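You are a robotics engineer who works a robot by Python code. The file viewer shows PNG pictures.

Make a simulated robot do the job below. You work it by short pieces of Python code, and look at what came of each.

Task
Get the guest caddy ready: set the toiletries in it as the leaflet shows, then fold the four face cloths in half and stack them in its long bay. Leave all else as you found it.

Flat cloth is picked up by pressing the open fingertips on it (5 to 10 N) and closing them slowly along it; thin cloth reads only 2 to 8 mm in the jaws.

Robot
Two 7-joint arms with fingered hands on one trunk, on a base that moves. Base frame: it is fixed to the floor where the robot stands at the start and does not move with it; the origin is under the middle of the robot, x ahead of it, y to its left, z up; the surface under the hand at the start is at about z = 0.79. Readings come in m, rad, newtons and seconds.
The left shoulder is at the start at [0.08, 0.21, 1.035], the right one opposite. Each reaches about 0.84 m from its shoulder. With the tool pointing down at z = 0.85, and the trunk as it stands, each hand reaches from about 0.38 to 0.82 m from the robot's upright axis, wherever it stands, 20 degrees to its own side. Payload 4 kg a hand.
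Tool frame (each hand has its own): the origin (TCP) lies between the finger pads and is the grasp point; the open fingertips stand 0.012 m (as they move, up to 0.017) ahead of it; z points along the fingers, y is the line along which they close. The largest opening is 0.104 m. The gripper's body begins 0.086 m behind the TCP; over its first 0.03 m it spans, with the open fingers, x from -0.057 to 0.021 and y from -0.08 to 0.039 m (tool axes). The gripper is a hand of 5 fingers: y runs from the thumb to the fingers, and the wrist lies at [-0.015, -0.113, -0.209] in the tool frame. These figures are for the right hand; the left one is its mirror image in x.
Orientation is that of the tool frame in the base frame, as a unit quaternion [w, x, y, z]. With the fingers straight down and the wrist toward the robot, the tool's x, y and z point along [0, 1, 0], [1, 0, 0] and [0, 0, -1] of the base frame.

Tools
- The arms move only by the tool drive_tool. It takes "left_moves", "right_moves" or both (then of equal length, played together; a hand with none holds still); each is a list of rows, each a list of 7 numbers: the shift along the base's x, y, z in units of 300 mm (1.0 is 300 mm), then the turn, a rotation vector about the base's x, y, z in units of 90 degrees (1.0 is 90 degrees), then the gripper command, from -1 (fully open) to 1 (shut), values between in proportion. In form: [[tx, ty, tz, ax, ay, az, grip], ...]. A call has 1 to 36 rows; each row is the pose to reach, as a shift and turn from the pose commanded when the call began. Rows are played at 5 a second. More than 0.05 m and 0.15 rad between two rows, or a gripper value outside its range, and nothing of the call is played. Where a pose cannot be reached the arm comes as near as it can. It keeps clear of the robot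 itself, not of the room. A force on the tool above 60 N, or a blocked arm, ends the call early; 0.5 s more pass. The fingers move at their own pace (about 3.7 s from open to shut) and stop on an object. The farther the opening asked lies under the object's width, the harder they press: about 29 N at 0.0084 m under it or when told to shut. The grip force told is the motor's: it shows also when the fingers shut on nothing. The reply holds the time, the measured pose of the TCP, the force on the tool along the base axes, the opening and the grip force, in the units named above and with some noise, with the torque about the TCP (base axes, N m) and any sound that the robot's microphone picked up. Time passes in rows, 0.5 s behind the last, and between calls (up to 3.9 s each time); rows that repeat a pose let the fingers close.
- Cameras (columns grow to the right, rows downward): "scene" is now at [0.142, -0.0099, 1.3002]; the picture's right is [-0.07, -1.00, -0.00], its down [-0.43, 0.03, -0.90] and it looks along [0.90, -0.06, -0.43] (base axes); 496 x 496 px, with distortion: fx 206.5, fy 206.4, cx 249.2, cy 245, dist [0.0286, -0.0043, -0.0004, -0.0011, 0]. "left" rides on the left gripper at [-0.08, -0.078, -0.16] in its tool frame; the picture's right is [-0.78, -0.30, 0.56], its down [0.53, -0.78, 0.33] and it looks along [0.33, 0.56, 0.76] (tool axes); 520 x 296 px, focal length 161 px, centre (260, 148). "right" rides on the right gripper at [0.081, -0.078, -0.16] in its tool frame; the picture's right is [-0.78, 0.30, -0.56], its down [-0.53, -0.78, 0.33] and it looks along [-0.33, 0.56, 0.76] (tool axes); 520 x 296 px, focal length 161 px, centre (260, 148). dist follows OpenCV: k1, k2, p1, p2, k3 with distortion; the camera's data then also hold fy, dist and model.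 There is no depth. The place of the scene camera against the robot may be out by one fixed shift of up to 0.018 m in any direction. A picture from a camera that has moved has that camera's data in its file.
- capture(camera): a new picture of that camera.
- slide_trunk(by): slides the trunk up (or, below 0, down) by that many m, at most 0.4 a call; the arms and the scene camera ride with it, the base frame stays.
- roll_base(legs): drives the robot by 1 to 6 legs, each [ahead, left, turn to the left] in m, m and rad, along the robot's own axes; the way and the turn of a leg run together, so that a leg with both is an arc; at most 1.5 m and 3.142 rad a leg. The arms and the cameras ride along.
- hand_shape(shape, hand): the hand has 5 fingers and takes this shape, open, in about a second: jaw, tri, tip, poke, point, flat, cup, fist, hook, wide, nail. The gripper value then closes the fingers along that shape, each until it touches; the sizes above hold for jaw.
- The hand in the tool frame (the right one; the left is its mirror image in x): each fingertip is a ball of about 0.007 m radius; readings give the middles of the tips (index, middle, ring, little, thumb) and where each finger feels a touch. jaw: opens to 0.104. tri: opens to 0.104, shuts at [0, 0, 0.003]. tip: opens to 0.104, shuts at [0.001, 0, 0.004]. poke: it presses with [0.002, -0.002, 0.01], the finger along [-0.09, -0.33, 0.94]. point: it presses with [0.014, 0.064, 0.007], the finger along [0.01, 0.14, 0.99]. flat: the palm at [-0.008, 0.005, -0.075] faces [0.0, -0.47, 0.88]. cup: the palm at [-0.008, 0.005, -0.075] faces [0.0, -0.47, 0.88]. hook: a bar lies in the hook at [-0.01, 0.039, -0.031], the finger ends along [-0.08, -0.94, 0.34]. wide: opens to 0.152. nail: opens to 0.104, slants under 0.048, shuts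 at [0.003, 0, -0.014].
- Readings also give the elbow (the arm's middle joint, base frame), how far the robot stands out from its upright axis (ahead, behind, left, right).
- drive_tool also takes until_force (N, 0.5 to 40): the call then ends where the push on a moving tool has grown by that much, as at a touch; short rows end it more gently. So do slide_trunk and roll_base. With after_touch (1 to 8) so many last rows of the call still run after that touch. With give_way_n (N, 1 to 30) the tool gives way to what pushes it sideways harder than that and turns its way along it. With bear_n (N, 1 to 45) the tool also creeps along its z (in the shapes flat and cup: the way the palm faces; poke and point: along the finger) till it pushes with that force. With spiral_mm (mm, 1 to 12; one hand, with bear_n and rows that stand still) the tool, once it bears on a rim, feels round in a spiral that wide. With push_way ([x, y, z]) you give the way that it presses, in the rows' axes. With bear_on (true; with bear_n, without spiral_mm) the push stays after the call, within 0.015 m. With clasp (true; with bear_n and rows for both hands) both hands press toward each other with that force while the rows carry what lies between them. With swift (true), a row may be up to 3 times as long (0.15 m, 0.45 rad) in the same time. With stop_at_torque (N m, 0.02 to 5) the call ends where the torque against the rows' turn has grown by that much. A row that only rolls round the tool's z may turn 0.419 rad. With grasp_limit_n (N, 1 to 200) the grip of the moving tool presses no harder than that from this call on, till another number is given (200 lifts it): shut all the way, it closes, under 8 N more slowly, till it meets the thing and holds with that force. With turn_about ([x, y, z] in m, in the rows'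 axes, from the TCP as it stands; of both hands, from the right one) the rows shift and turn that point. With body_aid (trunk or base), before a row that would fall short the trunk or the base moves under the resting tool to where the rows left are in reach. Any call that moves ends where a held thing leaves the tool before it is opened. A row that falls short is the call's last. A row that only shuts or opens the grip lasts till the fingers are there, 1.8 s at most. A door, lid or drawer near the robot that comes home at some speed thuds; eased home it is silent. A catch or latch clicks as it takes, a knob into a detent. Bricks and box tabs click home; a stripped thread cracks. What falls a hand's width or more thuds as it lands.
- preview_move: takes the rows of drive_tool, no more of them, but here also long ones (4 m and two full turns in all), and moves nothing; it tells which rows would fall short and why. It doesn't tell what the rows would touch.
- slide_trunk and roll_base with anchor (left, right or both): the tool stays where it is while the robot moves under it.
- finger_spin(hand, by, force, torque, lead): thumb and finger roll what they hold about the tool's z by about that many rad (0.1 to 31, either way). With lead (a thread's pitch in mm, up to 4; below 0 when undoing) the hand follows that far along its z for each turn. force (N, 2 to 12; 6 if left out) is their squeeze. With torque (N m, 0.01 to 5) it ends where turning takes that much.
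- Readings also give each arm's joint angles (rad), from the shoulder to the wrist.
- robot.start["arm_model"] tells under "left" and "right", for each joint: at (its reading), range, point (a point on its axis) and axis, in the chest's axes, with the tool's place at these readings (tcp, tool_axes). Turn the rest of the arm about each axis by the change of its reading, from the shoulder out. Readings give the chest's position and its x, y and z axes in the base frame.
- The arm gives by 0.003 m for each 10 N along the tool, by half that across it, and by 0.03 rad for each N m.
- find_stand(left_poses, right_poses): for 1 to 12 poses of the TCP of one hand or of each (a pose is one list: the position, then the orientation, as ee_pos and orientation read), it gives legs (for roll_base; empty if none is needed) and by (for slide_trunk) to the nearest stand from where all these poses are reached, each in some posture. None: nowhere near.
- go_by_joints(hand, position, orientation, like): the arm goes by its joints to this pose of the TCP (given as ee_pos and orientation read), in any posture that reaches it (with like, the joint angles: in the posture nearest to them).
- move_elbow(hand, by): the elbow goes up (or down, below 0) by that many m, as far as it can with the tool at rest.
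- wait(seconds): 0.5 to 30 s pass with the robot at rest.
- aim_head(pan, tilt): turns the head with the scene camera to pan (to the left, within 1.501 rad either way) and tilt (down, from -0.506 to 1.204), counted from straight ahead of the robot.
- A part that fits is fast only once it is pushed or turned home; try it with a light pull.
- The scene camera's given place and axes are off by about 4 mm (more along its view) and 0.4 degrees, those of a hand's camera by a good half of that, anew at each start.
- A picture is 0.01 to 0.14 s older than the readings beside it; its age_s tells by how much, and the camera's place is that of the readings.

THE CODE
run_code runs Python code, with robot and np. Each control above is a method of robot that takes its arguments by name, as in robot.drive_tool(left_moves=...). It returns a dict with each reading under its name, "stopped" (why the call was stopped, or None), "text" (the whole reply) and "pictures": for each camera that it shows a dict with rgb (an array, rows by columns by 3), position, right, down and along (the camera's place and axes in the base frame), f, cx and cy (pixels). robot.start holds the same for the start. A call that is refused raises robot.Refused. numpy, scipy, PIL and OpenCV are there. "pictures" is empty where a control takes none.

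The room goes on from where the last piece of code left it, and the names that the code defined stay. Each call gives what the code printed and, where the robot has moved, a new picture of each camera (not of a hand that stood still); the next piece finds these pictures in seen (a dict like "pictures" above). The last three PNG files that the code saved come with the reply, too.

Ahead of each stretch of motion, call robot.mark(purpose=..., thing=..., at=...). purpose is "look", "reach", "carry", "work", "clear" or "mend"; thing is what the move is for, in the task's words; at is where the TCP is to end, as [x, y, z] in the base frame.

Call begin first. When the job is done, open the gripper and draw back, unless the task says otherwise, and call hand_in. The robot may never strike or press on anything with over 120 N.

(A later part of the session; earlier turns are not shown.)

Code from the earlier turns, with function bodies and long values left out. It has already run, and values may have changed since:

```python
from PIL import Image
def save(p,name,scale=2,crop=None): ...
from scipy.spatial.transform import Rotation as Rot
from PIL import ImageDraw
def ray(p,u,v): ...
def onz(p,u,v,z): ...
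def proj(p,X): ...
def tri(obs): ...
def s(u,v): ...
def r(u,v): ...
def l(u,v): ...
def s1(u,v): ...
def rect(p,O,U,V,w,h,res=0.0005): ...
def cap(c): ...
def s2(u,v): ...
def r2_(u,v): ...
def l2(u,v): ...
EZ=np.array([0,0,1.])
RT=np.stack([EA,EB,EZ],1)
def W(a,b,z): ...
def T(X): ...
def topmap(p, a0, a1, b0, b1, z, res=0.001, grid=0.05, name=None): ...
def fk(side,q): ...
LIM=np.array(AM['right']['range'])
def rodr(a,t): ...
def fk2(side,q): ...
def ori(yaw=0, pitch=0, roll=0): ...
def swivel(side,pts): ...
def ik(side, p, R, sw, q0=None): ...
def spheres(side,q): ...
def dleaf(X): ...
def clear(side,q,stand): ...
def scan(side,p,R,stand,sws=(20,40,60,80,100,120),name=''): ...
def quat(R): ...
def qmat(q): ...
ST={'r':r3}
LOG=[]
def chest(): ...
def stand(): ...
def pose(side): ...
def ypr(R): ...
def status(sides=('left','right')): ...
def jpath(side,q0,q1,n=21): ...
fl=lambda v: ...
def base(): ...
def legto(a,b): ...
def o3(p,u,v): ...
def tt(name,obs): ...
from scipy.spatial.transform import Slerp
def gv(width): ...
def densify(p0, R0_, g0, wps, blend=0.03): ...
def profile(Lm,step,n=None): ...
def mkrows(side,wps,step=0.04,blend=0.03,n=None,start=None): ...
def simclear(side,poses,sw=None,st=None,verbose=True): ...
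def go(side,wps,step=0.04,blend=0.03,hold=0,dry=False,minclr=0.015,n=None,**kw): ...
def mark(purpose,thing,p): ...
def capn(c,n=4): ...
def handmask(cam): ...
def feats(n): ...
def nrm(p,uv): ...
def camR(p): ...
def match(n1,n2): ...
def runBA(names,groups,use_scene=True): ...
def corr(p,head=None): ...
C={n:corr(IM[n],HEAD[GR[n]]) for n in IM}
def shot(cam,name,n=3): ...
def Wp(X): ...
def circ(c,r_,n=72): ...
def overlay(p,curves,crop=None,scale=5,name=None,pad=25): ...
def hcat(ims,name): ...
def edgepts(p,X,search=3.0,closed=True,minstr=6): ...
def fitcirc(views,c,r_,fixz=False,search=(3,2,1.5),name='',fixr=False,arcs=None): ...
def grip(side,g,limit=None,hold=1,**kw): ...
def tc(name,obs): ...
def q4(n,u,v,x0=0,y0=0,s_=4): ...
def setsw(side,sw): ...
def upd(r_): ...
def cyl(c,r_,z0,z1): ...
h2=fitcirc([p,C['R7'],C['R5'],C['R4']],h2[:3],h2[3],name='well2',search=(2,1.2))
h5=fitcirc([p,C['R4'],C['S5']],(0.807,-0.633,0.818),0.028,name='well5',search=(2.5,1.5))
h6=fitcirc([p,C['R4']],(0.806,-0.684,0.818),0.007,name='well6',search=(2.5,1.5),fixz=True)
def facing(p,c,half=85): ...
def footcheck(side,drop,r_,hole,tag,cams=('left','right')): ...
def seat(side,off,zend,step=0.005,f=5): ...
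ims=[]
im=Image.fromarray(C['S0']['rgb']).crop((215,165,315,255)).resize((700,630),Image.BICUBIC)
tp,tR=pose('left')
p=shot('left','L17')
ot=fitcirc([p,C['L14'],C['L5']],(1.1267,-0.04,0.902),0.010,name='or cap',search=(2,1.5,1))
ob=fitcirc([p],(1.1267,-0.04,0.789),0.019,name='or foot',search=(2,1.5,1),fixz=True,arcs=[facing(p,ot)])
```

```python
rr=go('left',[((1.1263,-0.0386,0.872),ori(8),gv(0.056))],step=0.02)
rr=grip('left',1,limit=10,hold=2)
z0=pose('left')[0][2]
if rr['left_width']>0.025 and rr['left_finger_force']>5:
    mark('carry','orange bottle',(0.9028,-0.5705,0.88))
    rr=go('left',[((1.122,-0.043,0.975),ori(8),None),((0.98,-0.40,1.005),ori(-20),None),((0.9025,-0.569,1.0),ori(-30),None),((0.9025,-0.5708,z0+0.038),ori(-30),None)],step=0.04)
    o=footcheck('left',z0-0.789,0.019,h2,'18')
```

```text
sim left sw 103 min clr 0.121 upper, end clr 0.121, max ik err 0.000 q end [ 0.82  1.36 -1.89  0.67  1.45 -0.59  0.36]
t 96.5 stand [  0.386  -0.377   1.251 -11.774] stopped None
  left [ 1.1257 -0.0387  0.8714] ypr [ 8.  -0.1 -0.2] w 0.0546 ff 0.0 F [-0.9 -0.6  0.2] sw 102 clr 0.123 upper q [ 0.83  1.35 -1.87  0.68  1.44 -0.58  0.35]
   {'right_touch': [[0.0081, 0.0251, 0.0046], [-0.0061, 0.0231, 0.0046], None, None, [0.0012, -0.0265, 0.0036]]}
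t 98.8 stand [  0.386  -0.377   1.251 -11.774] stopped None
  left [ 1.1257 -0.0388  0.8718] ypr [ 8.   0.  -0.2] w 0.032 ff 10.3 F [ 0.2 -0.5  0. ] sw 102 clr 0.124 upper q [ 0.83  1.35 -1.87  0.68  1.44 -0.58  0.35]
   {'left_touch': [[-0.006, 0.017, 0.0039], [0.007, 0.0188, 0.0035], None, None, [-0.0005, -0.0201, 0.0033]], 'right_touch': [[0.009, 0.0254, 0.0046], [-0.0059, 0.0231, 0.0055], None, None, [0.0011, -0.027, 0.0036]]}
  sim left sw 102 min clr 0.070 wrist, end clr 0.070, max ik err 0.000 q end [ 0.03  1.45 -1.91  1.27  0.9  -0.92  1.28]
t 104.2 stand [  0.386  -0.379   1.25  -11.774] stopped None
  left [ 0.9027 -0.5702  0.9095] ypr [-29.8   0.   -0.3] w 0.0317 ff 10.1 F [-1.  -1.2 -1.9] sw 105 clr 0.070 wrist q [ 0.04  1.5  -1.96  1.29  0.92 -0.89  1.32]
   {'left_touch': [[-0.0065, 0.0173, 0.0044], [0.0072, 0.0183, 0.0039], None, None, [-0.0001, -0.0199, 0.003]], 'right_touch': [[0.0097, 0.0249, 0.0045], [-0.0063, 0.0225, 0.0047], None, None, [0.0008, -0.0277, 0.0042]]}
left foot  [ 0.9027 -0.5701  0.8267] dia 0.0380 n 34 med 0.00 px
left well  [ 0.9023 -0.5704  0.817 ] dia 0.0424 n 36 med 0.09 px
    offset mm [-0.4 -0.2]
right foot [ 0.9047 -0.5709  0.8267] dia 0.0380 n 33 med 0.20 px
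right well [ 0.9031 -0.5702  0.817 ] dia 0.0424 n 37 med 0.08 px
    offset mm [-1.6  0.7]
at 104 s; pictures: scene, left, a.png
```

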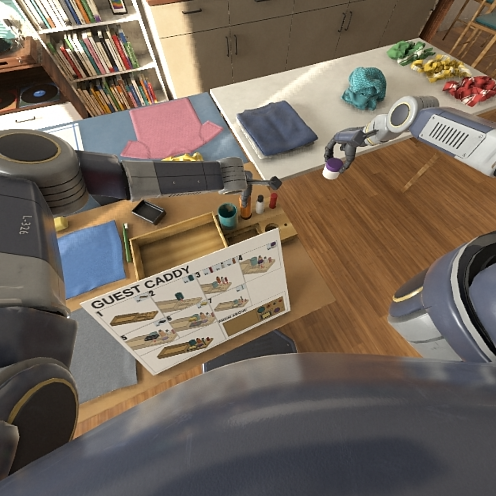

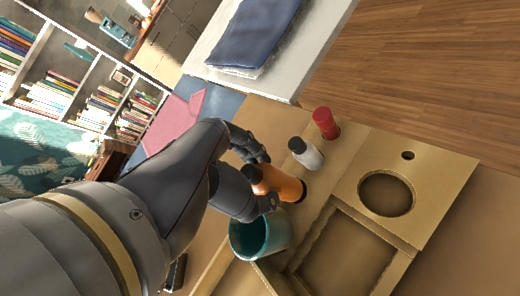

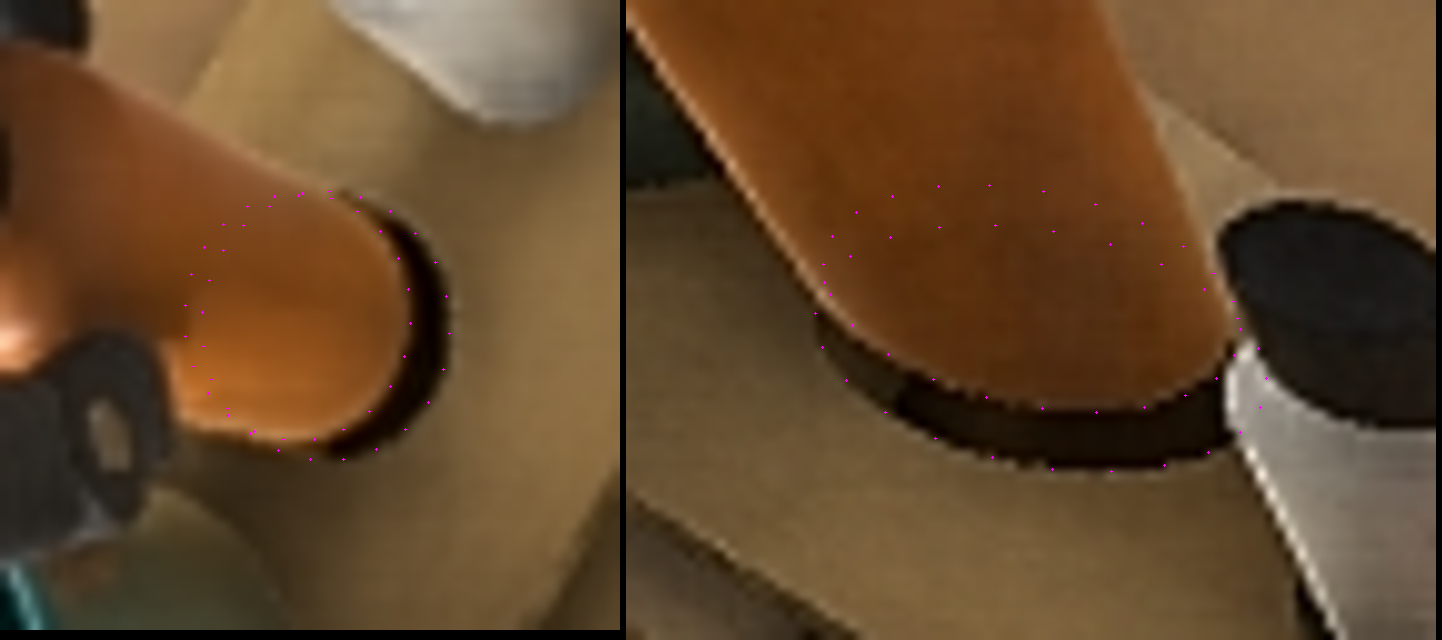

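```python
rr=seat('left',np.array([-0.0007,0.0]),0.875)
shot('left','L19')
hcat([topmap(C['L19'],0.74,0.87,-0.62,-0.44,0.806,res=0.00025,grid=0.01),topmap(C['R7'],0.74,0.87,-0.62,-0.44,0.806,res=0.00025,grid=0.01)],'a.png')
hcat([topmap(C['L15'],0.99,1.15,-0.32,-0.16,0.812,res=0.00025,grid=0.01),topmap(C['R9'],0.99,1.15,-0.32,-0.16,0.812,res=0.00025,grid=0.01)],'b.png')
hcat([topmap(C['L12'],1.09,1.21,0.03,0.15,0.812,res=0.00025,grid=0.01),topmap(C['L11'],1.09,1.21,0.03,0.15,0.812,res=0.00025,grid=0.01),topmap(C['L4'],1.09,1.21,0.03,0.15,0.812,res=0.00025,grid=0.01)],'c.png')
```

```text
sim left sw 105 min clr 0.060 wrist, end clr 0.060, max ik err 0.000 q end [ 0.01  1.42 -2.    1.22  0.86 -0.84  1.35]
t 106.6 stand [  0.385  -0.379   1.25  -11.774] stopped stopped in row 9 (left hand): the force on the tool changed by as much as was asked; the commanded pose now lies on the row's line, as far along as the tool got
  left [ 0.9025 -0.5708  0.8798] ypr [-29.8   0.   -0.3] w 0.0317 ff 10.2 F [-1.3 -0.5 -0.7] sw 104 clr 0.060 wrist q [ 0.02  1.42 -1.97  1.24  0.86 -0.86  1.34]
   {'left_touch': [[-0.0062, 0.0167, 0.0035], [0.0068, 0.0177, 0.0042], None, None, [-0.0001, -0.0201, 0.0027]], 'right_touch': [[0.0086, 0.0252, 0.0052], [-0.0061, 0.0228, 0.0053], None, None, [0.0007, -0.0266, 0.0037]]}
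at 107 s; pictures: scene, left, a.png, b.png, c.png
```

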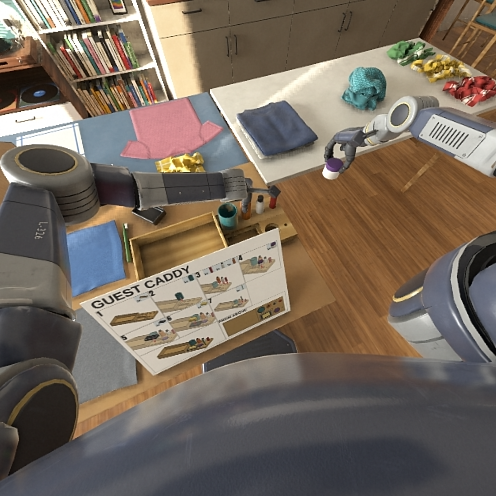

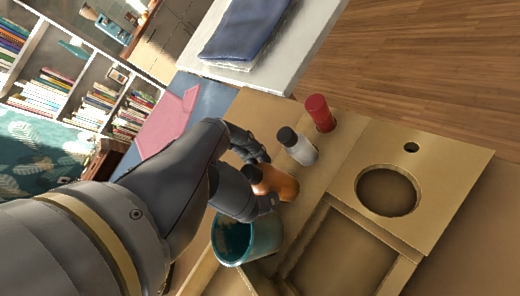

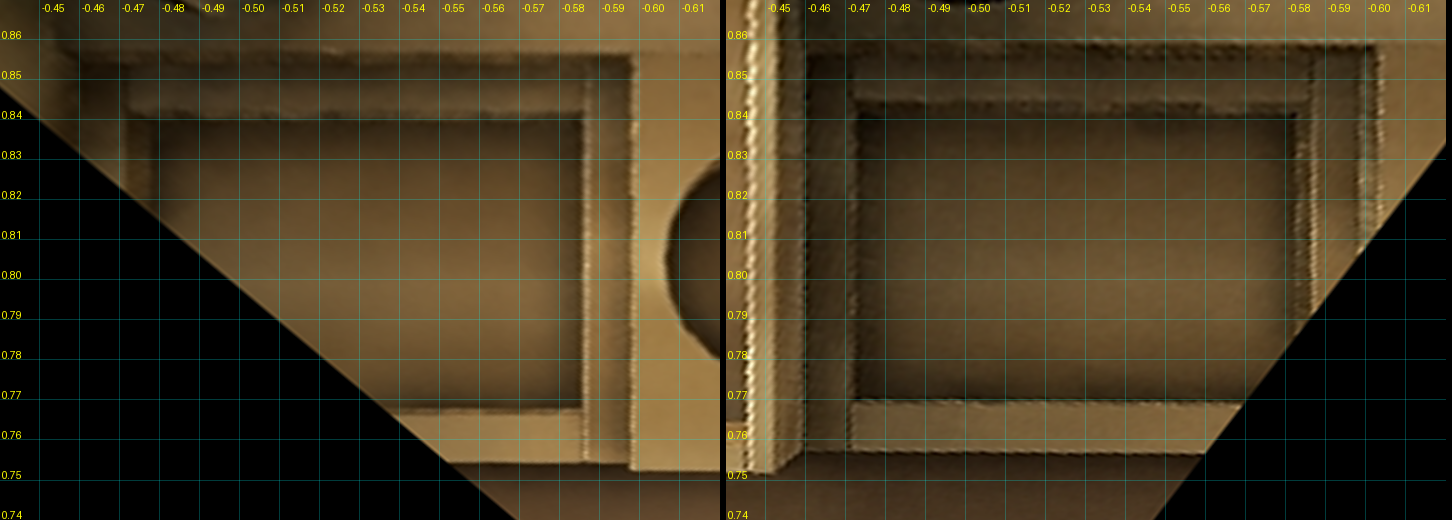

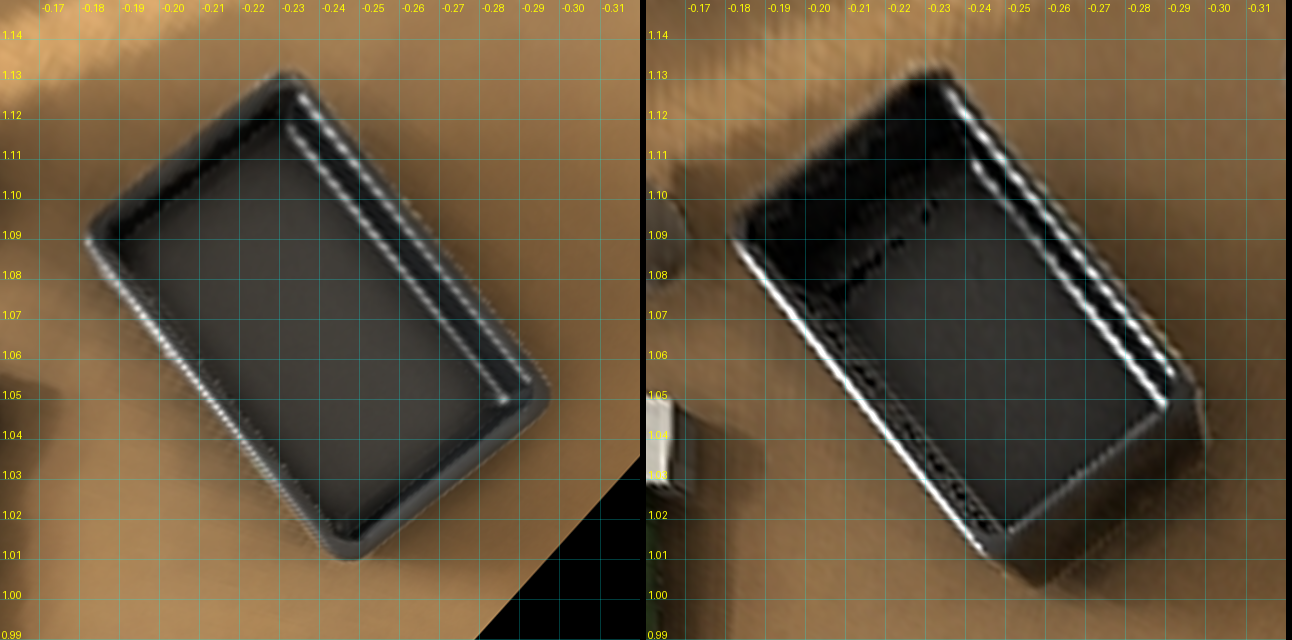

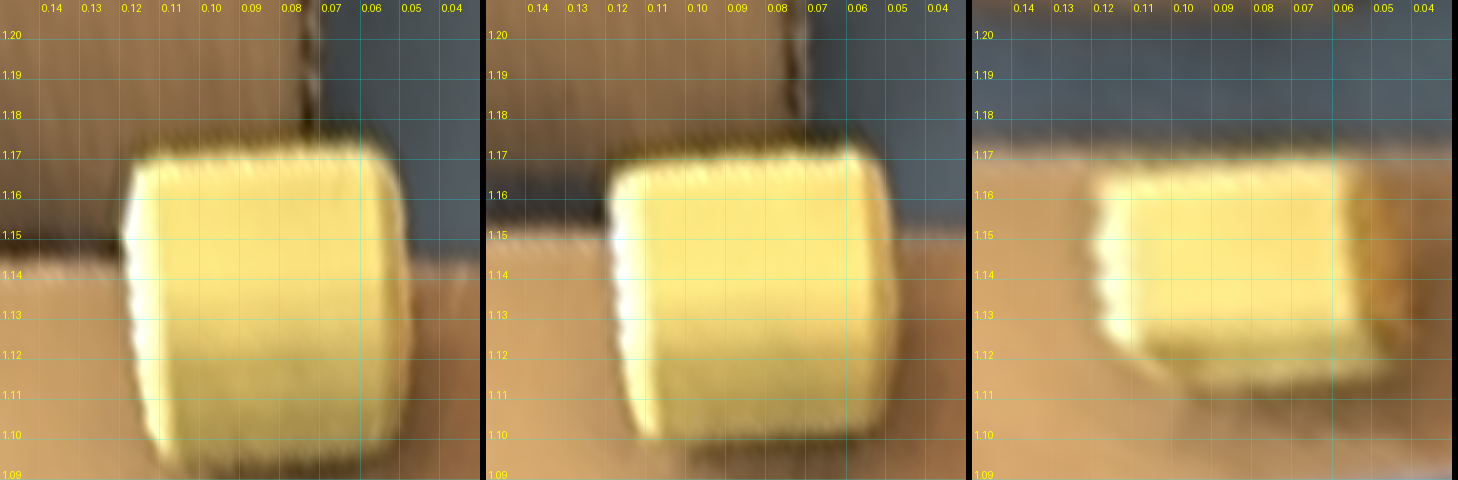

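```python
def toolpts(p,side,pts):
    s_=p['raw']['state'];tp=T(s_[side+'_ee_pos']);tR=RT.T@qmat(s_[side+'_orientation']);return tp+np.array(pts)@tR.T
def sideview(p,side,name=None,x=0.0,res=0.00025):
    s_=p['raw']['state'];tp=np.array(s_[side+'_ee_pos']);R=qmat(s_[side+'_orientation'])
    im=Image.fromarray(rect(p,tp+R@np.array([x,-0.09,-0.13]),R[:,1],R[:,2],0.18,0.16,res));d=ImageDraw.Draw(im,'RGBA')
    for y in np.arange(-0.09,0.09,0.01):
        d.line([((y+.09)/res,0),((y+.09)/res,im.height)],fill=(0,255,255,70));d.text(((y+.09)/res+2,2),'%d'%round(y*1000),fill=(255,255,0,255))
    for z in np.arange(-0.13,0.03,0.01):
        d.line([(0,(z+.13)/res),(im.width,(z+.13)/res)],fill=(0,255,255,70));d.text((2,(z+.13)/res-11),'%d'%round(z*1000),fill=(255,255,0,255))
    if name: im.save(name)
    return im
hcat([sideview(C['L13'],'left'),sideview(C['R13'],'left')],'a.png')
save(C['R13'],'b.png',5,(0,0,200,200))
```

```text
at 107 s; pictures: a.png, b.png
```

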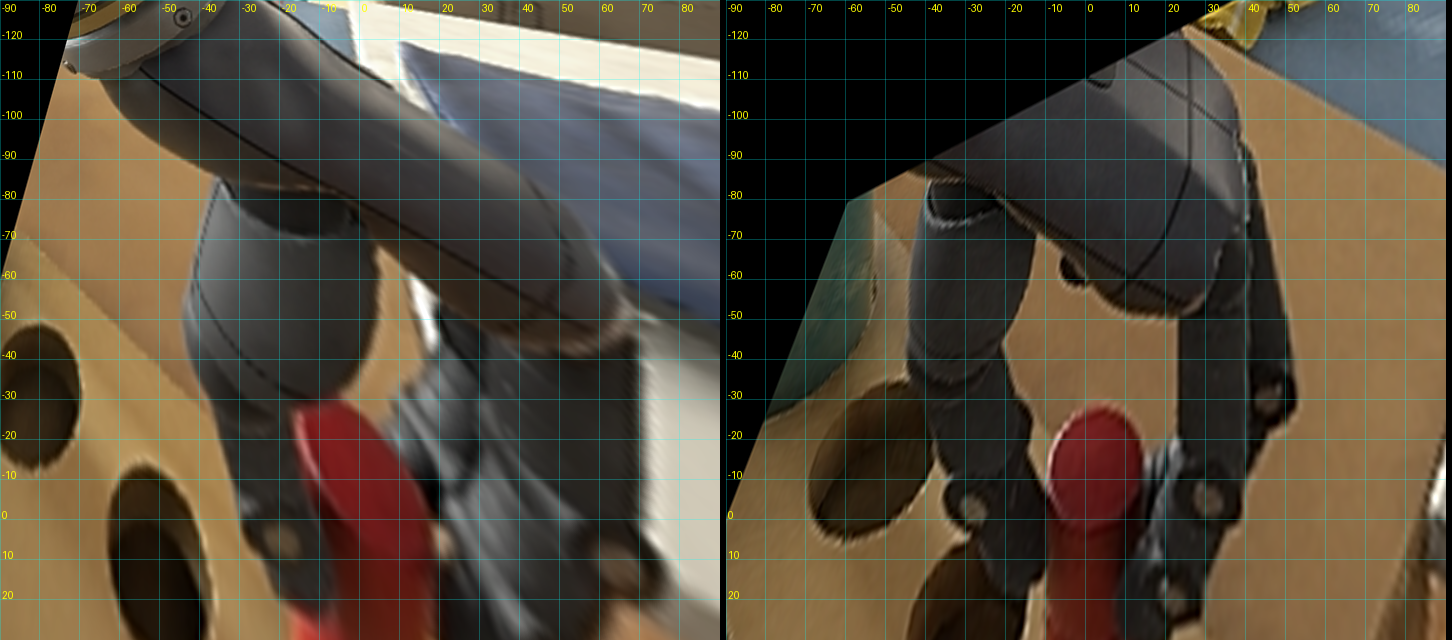

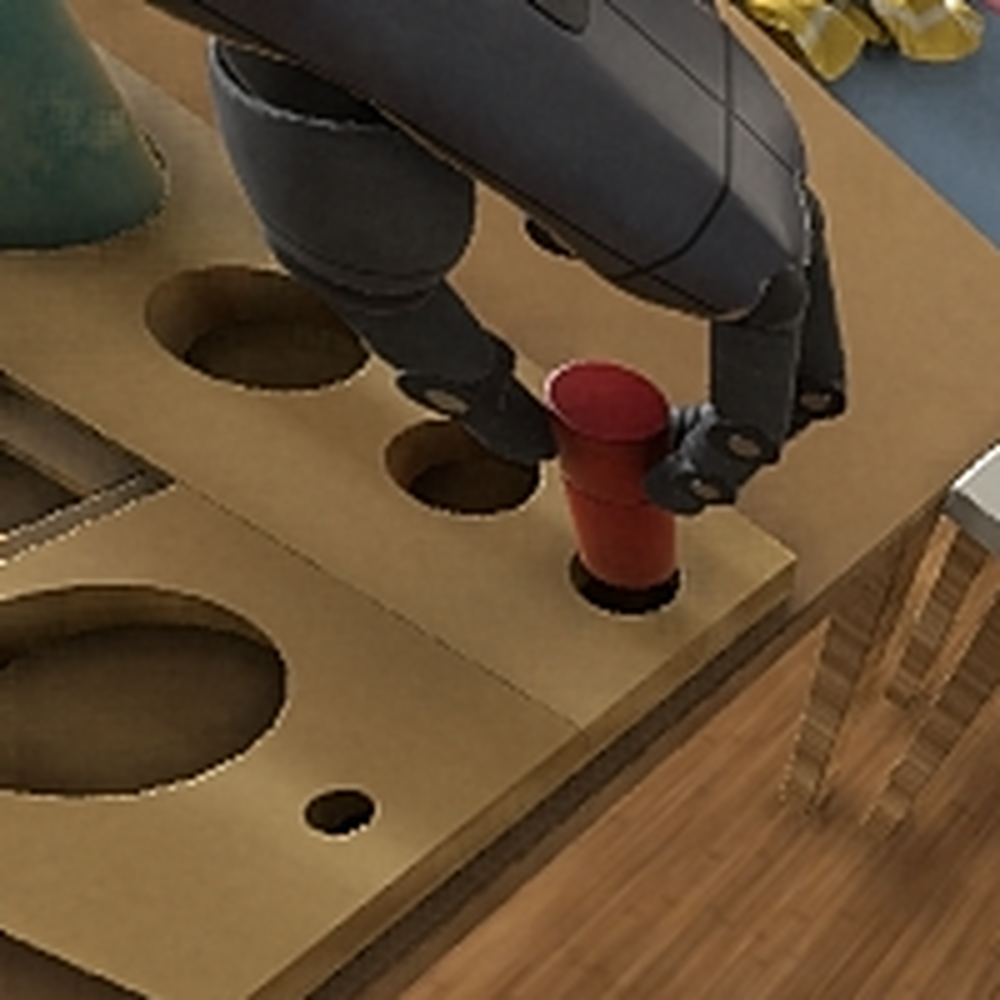

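```python
def sv2px(p,side,X,Y,res=0.00025):
    P_=toolpts(p,side,[[0,-0.09+X*res,-0.13+Y*res]]);return proj(p,Wp(P_))[0]
def tool3(side,obs):
    X,e=tri([(p,*sv2px(p,side,x,y)) for p,x,y in obs]);s_=obs[0][0]['raw']['state']
    return qmat(s_[side+'_orientation']).T@(X-np.array(s_[side+'_ee_pos'])),np.round(np.array(e)*1e3,1)
print('thumb IP',tool3('left',[(C['L13'],282,542),(C['R13'],972-726,508)]))
print('index PIP',tool3('left',[(C['L13'],612,565),(C['R13'],1207-726,497)]))
print(C['L13']['raw']['state']['left_fingertips'])
for k in ('L13','R13'):
    s_=C[k]['raw']['state'];print(k,'cam in tool',qmat(s_['left_orientation']).T@(C[k]['position']-np.array(s_['left_ee_pos'])))
def ballcurve(p,c,r_):
    d=c-T(p['position']);d/=np.linalg.norm(d);u=np.cross(d,EZ);u/=np.linalg.norm(u);v=np.cross(d,u);t=np.arange(24)*np.pi/12
    return c+r_*(np.cos(t)[:,None]*u+np.sin(t)[:,None]*v)
ims=[]
for k in ('L13','R13'):
    p=C[k];tips=np.array(p['raw']['state']['left_fingertips'])
    pts=toolpts(p,'left',[tips[0],tips[4],[0,-0.026,-0.012],[0,-0.031,-0.032],[0,-0.029,-0.058]])
    ims.append(overlay(p,[ballcurve(p,c,r_) for c,r_ in zip(pts,(.007,.007,.009,.012,.016))],scale=7,pad=10))
hcat(ims,'a.png')
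```

```text
thumb IP (array([-0.009 , -0.0261, -0.0144]), array([0.7, 0.7]))
index PIP (array([-0.0188,  0.0293, -0.0303]), array([0.8, 0.8]))
[[-0.0087, 0.0121, 0.0048], [0.0098, 0.0147, 0.0043], [0.0255, -0.0037, -0.0656], [0.0372, -0.0056, -0.07], [0.0012, -0.0193, 0.0033]]
L13 cam in tool [-0.0801 -0.077  -0.1584]
R13 cam in tool [-0.1693  0.023  -0.2378]
at 107 s; pictures: a.png
```

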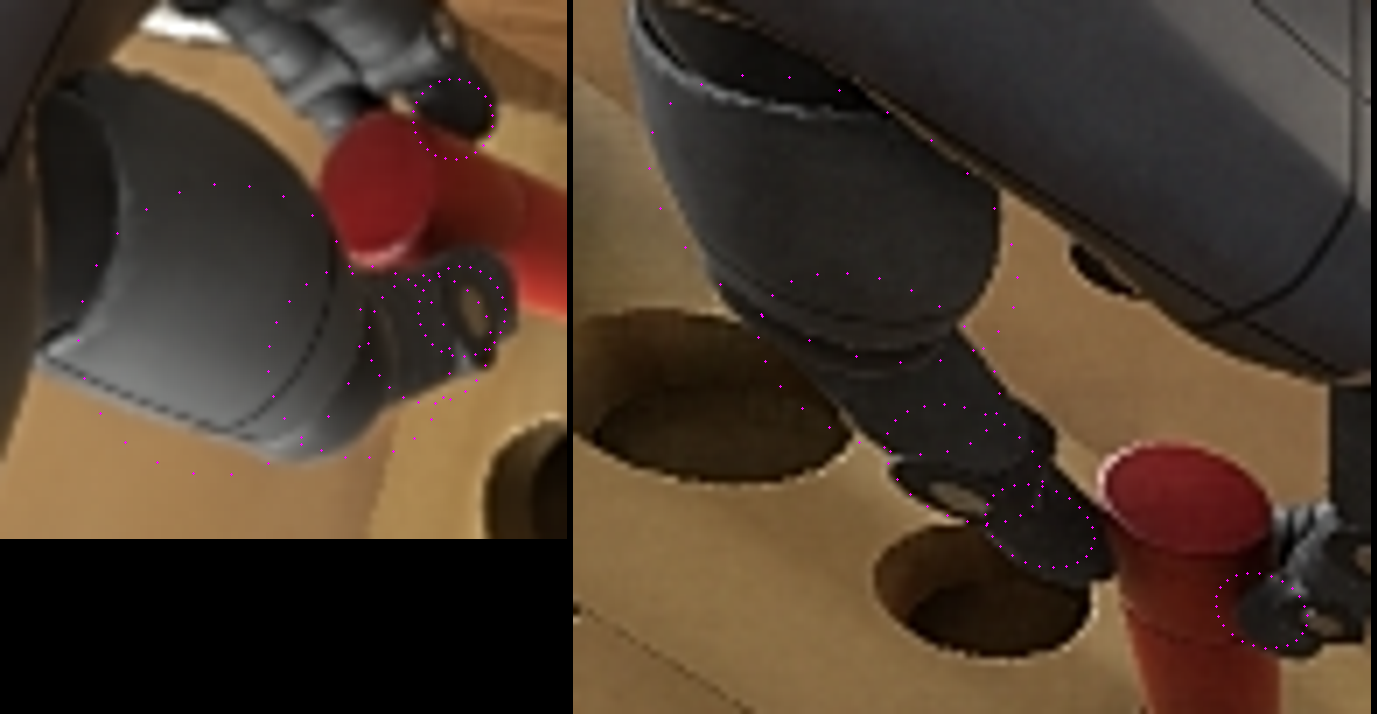

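```python
def chain(side,keys,st,sw,q=None,name=''):
    Rz=Rot.from_euler('z',st[3],degrees=True).as_matrix();q=np.array(ST['r'][side+'_joint angles']) if q is None else q;cs=[];es=[]
    for (p0,y0),(p1,y1) in zip(keys[:-1],keys[1:]):
        for t in np.linspace(0,1,7)[1:]:
            p_=np.array(p0)+t*(np.array(p1)-p0);y=np.array(y0)+t*(np.array(y1)-y0)
            q,e,_=ik(side,Rz.T@(p_-np.array(st[:3])),Rz.T@ori(*y),sw,q);cs.append(clear(side,q,st));es.append(e)
        print(' ',name,np.round(p1,3),y1,'q',np.round(q,2),'sw %.0f'%swivel(side,fk2(side,q)[2]),'err %.3f'%max(es[-6:]),'clr %.3f %s'%min(cs[-6:]))
    return q
for st in [(0.385,-0.379,1.25,-12),(0.385,-0.379,1.19,-12),(0.385,-0.379,1.19,-22)]:
    print(st)
    chain('left',[((0.9,-0.57,0.98),(-30,0,0)),((1.071,-0.24,0.809),(-51,0,0)),((1.03,-0.28,0.95),(-70,0,0)),((0.8055,-0.528,0.95),(-180,0,0)),((0.8055,-0.528,0.817),(-180,0,0))],st,103,name='dish')
    chain('left',[((1.0,-0.2,0.98),(-30,0,0)),((1.147,0.084,0.807),(4,0,0)),((1.147,0.084,0.807),(4,8,0))],st,103,name='soap')
```

```text
(0.385, -0.379, 1.25, -12)
  dish [ 1.071 -0.24   0.809] (-51, 0, 0) q [ 0.62  1.23 -1.92  0.63  2.28 -0.65 -1.06] sw 103 err 0.000 clr 0.074 elbow
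  dish [ 1.03 -0.28  0.95] (-70, 0, 0) q [ 0.73  1.52 -1.86  0.99  2.25 -0.89 -1.03] sw 103 err 0.000 clr 0.090 elbow
  dish [ 0.806 -0.528  0.95 ] (-180, 0, 0) q [-0.17  1.49 -1.84  0.68  2.28 -1.68 -2.13] sw 103 err 0.000 clr 0.054 palm
  dish [ 0.806 -0.528  0.817] (-180, 0, 0) q [-0.36  1.21 -1.85  0.27  2.21 -1.61 -2.38] sw 103 err 0.000 clr 0.038 elbow
  soap [1.147 0.084 0.807] (4, 0, 0) q [ 0.72  1.18 -1.81  0.06  2.19 -0.49 -0.65] sw 103 err 0.334 clr 0.070 elbow
  soap [1.147 0.084 0.807] (4, 8, 0) q [ 0.74  1.15 -1.81  0.06  2.43 -0.41 -0.88] sw 103 err 0.312 clr 0.066 elbow
(0.385, -0.379, 1.19, -12)
  dish [ 1.071 -0.24   0.809] (-51, 0, 0) q [ 0.7   1.36 -1.91  0.8   2.17 -0.68 -0.88] sw 103 err 0.000 clr 0.059 upper
  dish [ 1.03 -0.28  0.95] (-70, 0, 0) q [ 0.75  1.63 -1.8   1.04  2.26 -0.97 -0.95] sw 103 err 0.000 clr 0.068 upper
  dish [ 0.806 -0.528  0.95 ] (-180, 0, 0) q [-0.14  1.6  -1.8   0.73  2.33 -1.75 -2.06] sw 103 err 0.000 clr 0.054 palm
  dish [ 0.806 -0.528  0.817] (-180, 0, 0) q [-0.24  1.34 -1.87  0.52  2.24 -1.62 -2.24] sw 103 err 0.000 clr 0.038 upper
  soap [1.147 0.084 0.807] (4, 0, 0) q [ 0.72  1.28 -1.81  0.06  2.14 -0.63 -0.59] sw 103 err 0.174 clr 0.050 upper
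  soap [1.147 0.084 0.807] (4, 8, 0) q [ 0.75  1.25 -1.81  0.06  2.33 -0.55 -0.77] sw 103 err 0.149 clr 0.048 upper
(0.385, -0.379, 1.19, -22)
  dish [ 1.071 -0.24   0.809] (-51, 0, 0) q [ 1.02  1.37 -1.93  0.99  2.11 -0.64 -0.84] sw 103 err 0.000 clr 0.057 upper
  dish [ 1.03 -0.28  0.95] (-70, 0, 0) q [ 1.06  1.64 -1.8   1.2   2.23 -0.94 -0.93] sw 103 err 0.000 clr 0.066 upper
  dish [ 0.806 -0.528  0.95 ] (-180, 0, 0) q [ 0.16  1.62 -1.8   1.    2.34 -1.65 -1.96] sw 103 err 0.000 clr 0.054 palm
  dish [ 0.806 -0.528  0.817] (-180, 0, 0) q [ 0.09  1.37 -1.91  0.84  2.23 -1.5  -2.12] sw 103 err 0.000 clr 0.051 upper
  soap [1.147 0.084 0.807] (4, 0, 0) q [ 0.96  1.28 -1.81  0.06  2.19 -0.69 -0.68] sw 103 err 0.062 clr 0.038 upper
  soap [1.147 0.084 0.807] (4, 8, 0) q [ 1.1   1.27 -1.84  0.28  2.27 -0.52 -0.72] sw 103 err 0.038 clr 0.037 upper
at 107 s; pictures: none, as the robot has not moved
```

```python
tp,tR=pose('left')
mark('clear','orange bottle',(tp[0],tp[1],0.97))
grip('left',gv(0.051),hold=0)
mark('reach','soap dish',(1.071,-0.2395,0.809))
rr=go('left',[((tp[0],tp[1],0.975),tR,gv(0.053)),((1.04,-0.30,0.96),ori(-48),gv(0.085)),((1.071,-0.2395,0.875),ori(-51.4),gv(0.092))],step=0.04)
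if rr:
    mark('carry','jar',(0.8055,-0.6345,0.839))
    rr=go('right',[((0.82,-0.70,0.945),ori(55),None),((0.8055,-0.635,0.92),ori(62),None),((0.8055,-0.6345,0.868),ori(62),None)],step=0.035)
    o=footcheck('right',0.042,0.0263,h5,'20',cams=('right',))
```

```text
t 108.1 stand [  0.385  -0.379   1.25  -11.774] stopped None
  left [ 0.9024 -0.5707  0.8798] ypr [-29.8   0.   -0.3] w 0.051 ff 0.0 F [-1.2 -0.6 -0.5] sw 104 clr 0.060 wrist q [ 0.02  1.42 -1.97  1.24  0.86 -0.86  1.34]
   {'right_touch': [[0.0086, 0.0247, 0.005], [-0.0064, 0.023, 0.0053], None, None, [0.0003, -0.0268, 0.0037]]}
  sim left sw 104 min clr 0.064 wrist, end clr 0.117, max ik err 0.000 q end [ 0.7   1.37 -1.92  0.81  2.2  -0.69 -0.89]
t 112.2 stand [  0.386  -0.378   1.25  -11.774] stopped None
  left [ 1.0708 -0.2401  0.8748] ypr [-51.5   0.2   0.2] w 0.0926 ff 0.0 F [-1.  -1.2 -1.2] sw 87 clr 0.087 elbow q [ 0.73  1.26 -1.65  0.83  1.85 -0.79 -0.8 ]
   {'right_touch': [[0.0087, 0.0252, 0.0058], [-0.0061, 0.0235, 0.0052], None, None, [0.0013, -0.0271, 0.0051]]}
  sim right sw 99 min clr 0.075 cam, end clr 0.076, max ik err 0.000 q end [ 0.94  1.36 -1.99  1.49  1.98 -0.7  -1.03]
t 116.2 stand [  0.386  -0.377   1.249 -11.774] stopped None
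  right [ 0.805  -0.6345  0.8682] ypr [62.1  0.2  0.2] w 0.0429 ff 12.4 F [-1.3  0.5 -2.4] sw 88 clr 0.075 cam q [ 1.    1.24 -1.85  1.5   1.79 -0.83 -0.97]
   {'right_touch': [[0.0086, 0.0249, 0.0046], [-0.0062, 0.0231, 0.0048], None, None, [0.0011, -0.0269, 0.0043]]}
right foot [ 0.8037 -0.6342  0.8262] dia 0.0526 n 32 med 0.09 px
right well [ 0.8071 -0.633   0.8171] dia 0.0566 n 32 med 0.10 px
    offset mm [3.4 1.2]
at 116 s; pictures: scene, right, left, a.png
```

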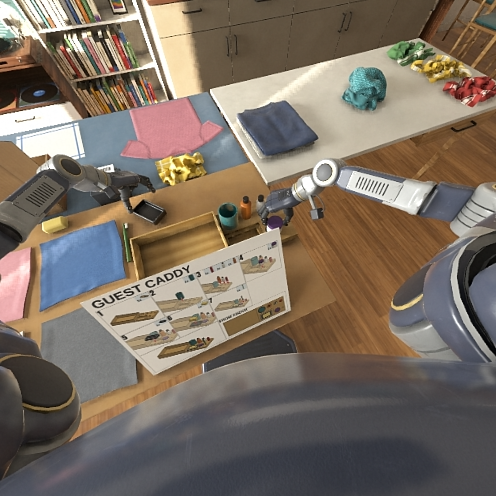

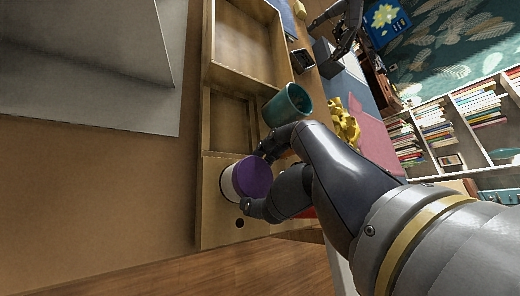

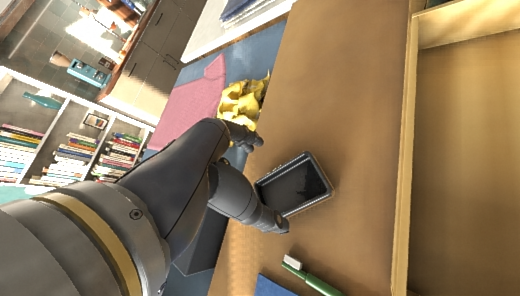

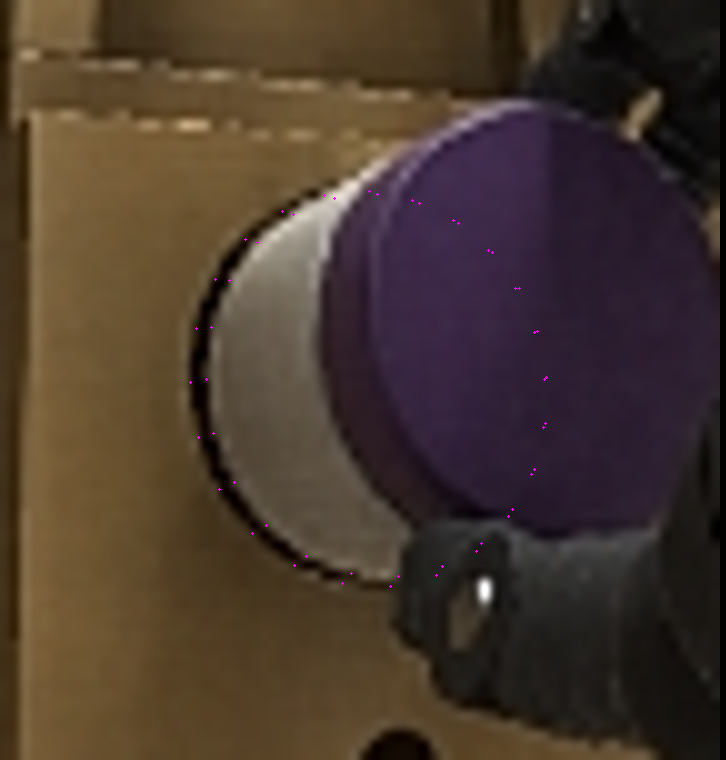

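```python
for k in ('R9','R10','R20'):
    p=C[k];s_=p['raw']['state'];tp=T(s_['right_ee_pos']);tR=RT.T@qmat(s_['right_orientation'])
    a_=fitcirc([p],tp+[0,0,0.0034],0.0255,fixz=True,search=(2,1.5,1),name=k+' top')
    b_=fitcirc([p],tp+[0,0,-0.042],0.0263,fixz=True,fixr=True,search=(1.5,1),arcs=[facing(p,tp)],name=k+' foot')
    print('   in tool',tR.T@(a_[:3]-tp),tR.T@(b_[:3]-tp))
p=C['R20']
fitcirc([p],(h6[0],h6[1],0.817),0.0062,fixz=True,search=(2,1.2),name='well6')
topmap(p,0.74,0.87,-0.72,-0.44,0.817,res=0.00022,grid=0.01,name='a.png')
```

```text
R9 top     [ 1.0388 -0.363   0.8344] dia 0.0509 n 70 med 0.20 px
R9 foot    [ 1.0389 -0.363   0.789 ] dia 0.0526 n 34 med 0.12 px
   in tool [ 0.0002  0.0002 -0.0034] [0.0001 0.0002 0.042 ]
R10 top    [ 0.8695 -0.8798  0.9732] dia 0.0510 n 70 med 0.21 px
R10 foot   [ 0.8697 -0.8802  0.9278] dia 0.0526 n 34 med 0.09 px
   in tool [ 0.0001  0.     -0.0034] [-0.0003  0.0004  0.042 ]
R20 top    [ 0.8039 -0.6347  0.8716] dia 0.0505 n 69 med 0.21 px
R20 foot   [ 0.8037 -0.6342  0.8262] dia 0.0526 n 32 med 0.06 px
   in tool [ 0.0009 -0.0006 -0.0034] [ 0.0011 -0.0004  0.042 ]
well6      [ 0.8068 -0.6858  0.817 ] dia 0.0123 n 72 med 0.05 px
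at 116 s; pictures: a.png
```

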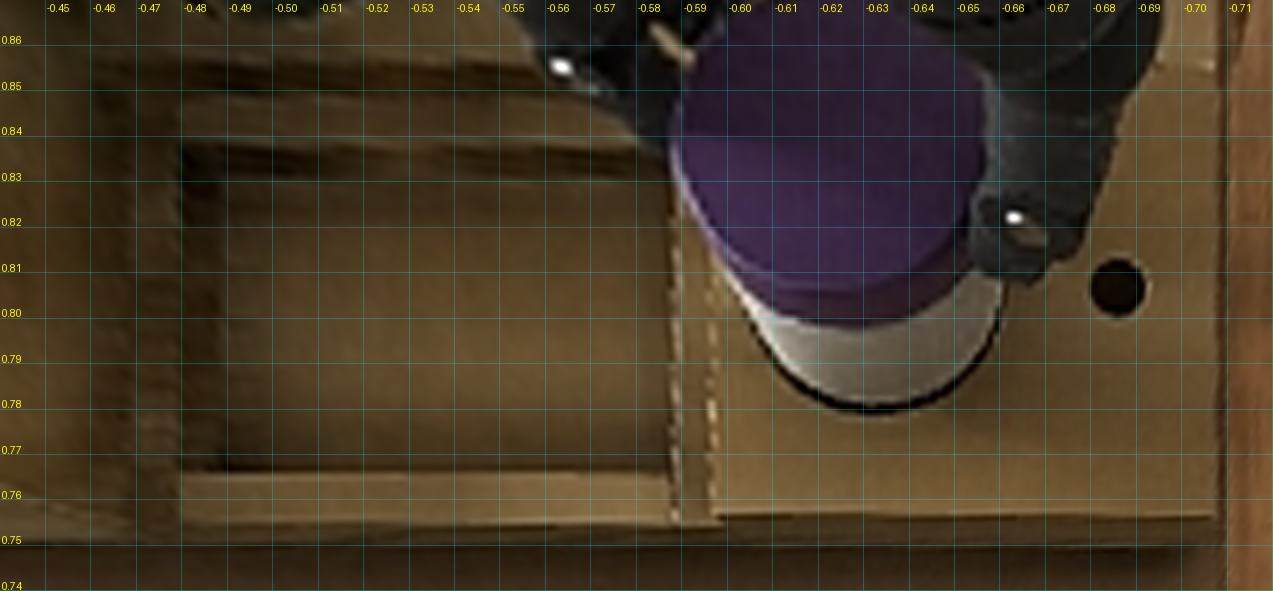

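```python
rr=seat('right',np.array([0.0030,0.0010]),0.834)
```

```text
sim right sw 88 min clr 0.076 cam, end clr 0.080, max ik err 0.000 q end [ 0.97  1.17 -1.89  1.41  1.8  -0.79 -1.05]
t 118.5 stand [  0.386  -0.377   1.251 -11.774] stopped stopped in row 9 (right hand): the force on the tool changed by as much as was asked; the commanded pose now lies on the row's line, as far along as the tool got
  right [ 0.8086 -0.6331  0.8393] ypr [62.1  0.2  0.2] w 0.0429 ff 11.7 F [ 0.  -0.7 -1.5] sw 87 clr 0.077 cam q [ 0.97  1.18 -1.88  1.43  1.78 -0.8  -1.02]
   {'right_touch': [[0.0091, 0.0245, 0.0049], [-0.0063, 0.0231, 0.0039], None, None, [0.0021, -0.0271, 0.0038]]}
at 118 s; pictures: scene, right
```

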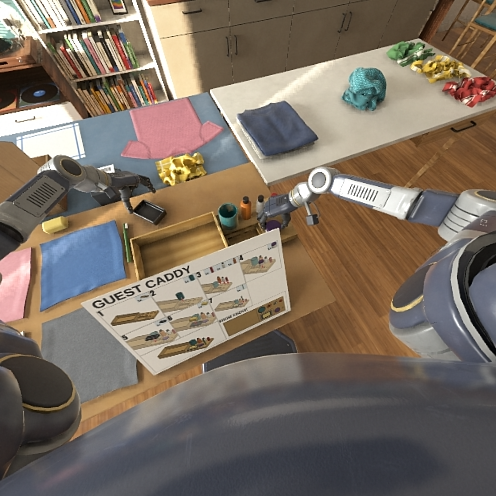

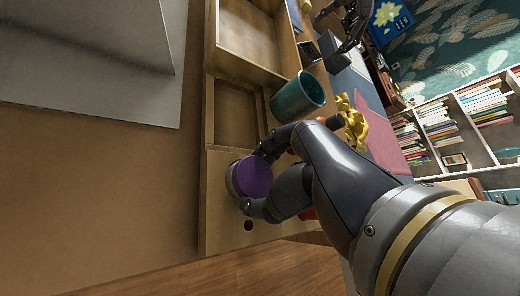

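```python
tp,tR=pose('right')
mark('clear','jar',(0.80,-0.77,0.95))
grip('right',gv(0.066),hold=0)
rr=go('right',[((tp[0],tp[1],0.93),tR,gv(0.066)),((0.80,-0.77,0.95),ori(62),gv(0.05))],step=0.035)
def jac(side,q):
    p_,R_,pts,axs=fk2(side,q);return p_,R_,np.vstack([np.cross(axs,p_-pts).T,axs.T])
def track(side,q,path,wfun=None,k=0.0,qref=None):
    q=np.array(q,float);out=[]
    for p_,R_ in path:
        for it in range(4):
            pp,RR,J=jac(side,q);e=np.r_[p_-pp,Rot.from_matrix(R_@RR.T).as_rotvec()]
            Wi=np.eye(7) if wfun is None else np.diag(wfun(q))
            Jp=Wi@J.T@np.linalg.inv(J@Wi@J.T+1e-5*np.eye(6));dq=Jp@e
            if it==0 and k: dq=dq+(np.eye(7)-np.linalg.pinv(J)@J)@(k*qref(q))
            q=np.clip(q+dq,LIM[:,0]+.02,LIM[:,1]-.02)
        out.append(q.copy())
    return out
moves=[]
for a_,b_ in zip(LOG[:-1],LOG[1:]):
    for sd in ('left','right'):
        qa,qb=np.array(a_[sd+'_joint angles']),np.array(b_[sd+'_joint angles'])
        pa,Ra,ptsa,_=fk2(sd,qa);pb,Rb,ptsb,_=fk2(sd,qb)
        if np.linalg.norm(pa-pb)>0.1 and b_['clock']>20:
            sl=Slerp([0,1],Rot.from_matrix([Ra,Rb]));path=[(pa+t*(pb-pa),sl(t).as_matrix()) for t in np.linspace(0,1,20)[1:]]
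            moves.append((sd,qa,qb,path));qs=track(sd,qa,path)
            print(sd,b_['clock'],'sw %.0f -> %.0f, pinv %.0f'%(swivel(sd,ptsa),swivel(sd,ptsb),swivel(sd,fk2(sd,qs[-1])[2])),np.round(qb,2))
```

```text
t 120.0 stand [  0.386  -0.377   1.251 -11.774] stopped None
  right [ 0.8083 -0.6337  0.8389] ypr [62.1  0.2  0.2] w 0.0671 ff 0.1 F [ 0.7 -0.5 -2.2] sw 87 clr 0.078 cam q [ 0.97  1.18 -1.88  1.43  1.78 -0.8  -1.03]
  sim right sw 87 min clr 0.075 cam, end clr 0.197, max ik err 0.000 q end [ 1.15  1.38 -1.66  1.31  2.03 -1.19 -1.27]
t 122.8 stand [  0.385  -0.377   1.251 -11.774] stopped None
  right [ 0.8004 -0.7698  0.9497] ypr [62.1 -0.2 -0.3] w 0.0491 ff 0.0 F [ 0.2 -0.8 -1.2] sw 87 clr 0.194 palm q [ 1.16  1.38 -1.66  1.33  2.01 -1.18 -1.26]
right 24.7 sw 61 -> 64, pinv 64 [ 0.5   1.21 -1.25  1.14  1.15 -1.04 -0.07]
right 26.4 sw 64 -> 62, pinv 63 [ 0.46  1.04 -1.29  0.97  1.11 -0.84 -0.2 ]
right 31.4 sw 62 -> 61, pinv 58 [ 0.88  0.96 -1.49  1.62  0.99 -1.01 -0.06]
right 42.0 sw 108 -> 103, pinv 104 [ 0.12  1.39 -1.9   0.86  1.39 -0.59  0.4 ]
right 50.2 sw 103 -> 99, pinv 106 [ 1.5   1.56 -1.79  1.38  1.79 -0.73 -0.32]
left 54.2 sw 98 -> 95, pinv 97 [ 1.54  1.4  -1.83  1.35  1.44 -0.64  0.03]
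left 59.7 sw 96 -> 96, pinv 96 [ 1.39  1.57 -1.73  1.66  1.47 -0.77  0.14]
right 62.0 sw 100 -> 99, pinv 99 [ 1.14  1.54 -1.79  1.26  1.78 -0.73 -0.26]
left 67.9 sw 113 -> 99, pinv 103 [-0.26  1.37 -1.83  0.8   1.21 -0.68  0.64]
left 76.4 sw 101 -> 106, pinv 110 [ 0.82  1.49 -1.93  0.99  1.33 -0.65  0.59]
left 86.1 sw 106 -> 104, pinv 98 [-0.15  1.43 -1.92  1.05  0.97 -0.84  1.21]
left 95.2 sw 103 -> 103, pinv 110 [ 0.88  1.48 -1.86  0.8   1.46 -0.69  0.39]
left 104.2 sw 102 -> 105, pinv 98 [ 0.04  1.5  -1.96  1.29  0.92 -0.89  1.32]
left 112.2 sw 104 -> 87, pinv 94 [ 0.73  1.26 -1.65  0.83  1.85 -0.79 -0.8 ]
right 116.2 sw 99 -> 88, pinv 89 [ 1.    1.24 -1.85  1.5   1.79 -0.83 -0.97]
right 122.8 sw 87 -> 87, pinv 88 [ 1.16  1.38 -1.66  1.33  2.01 -1.18 -1.26]
at 123 s; pictures: scene, right
```

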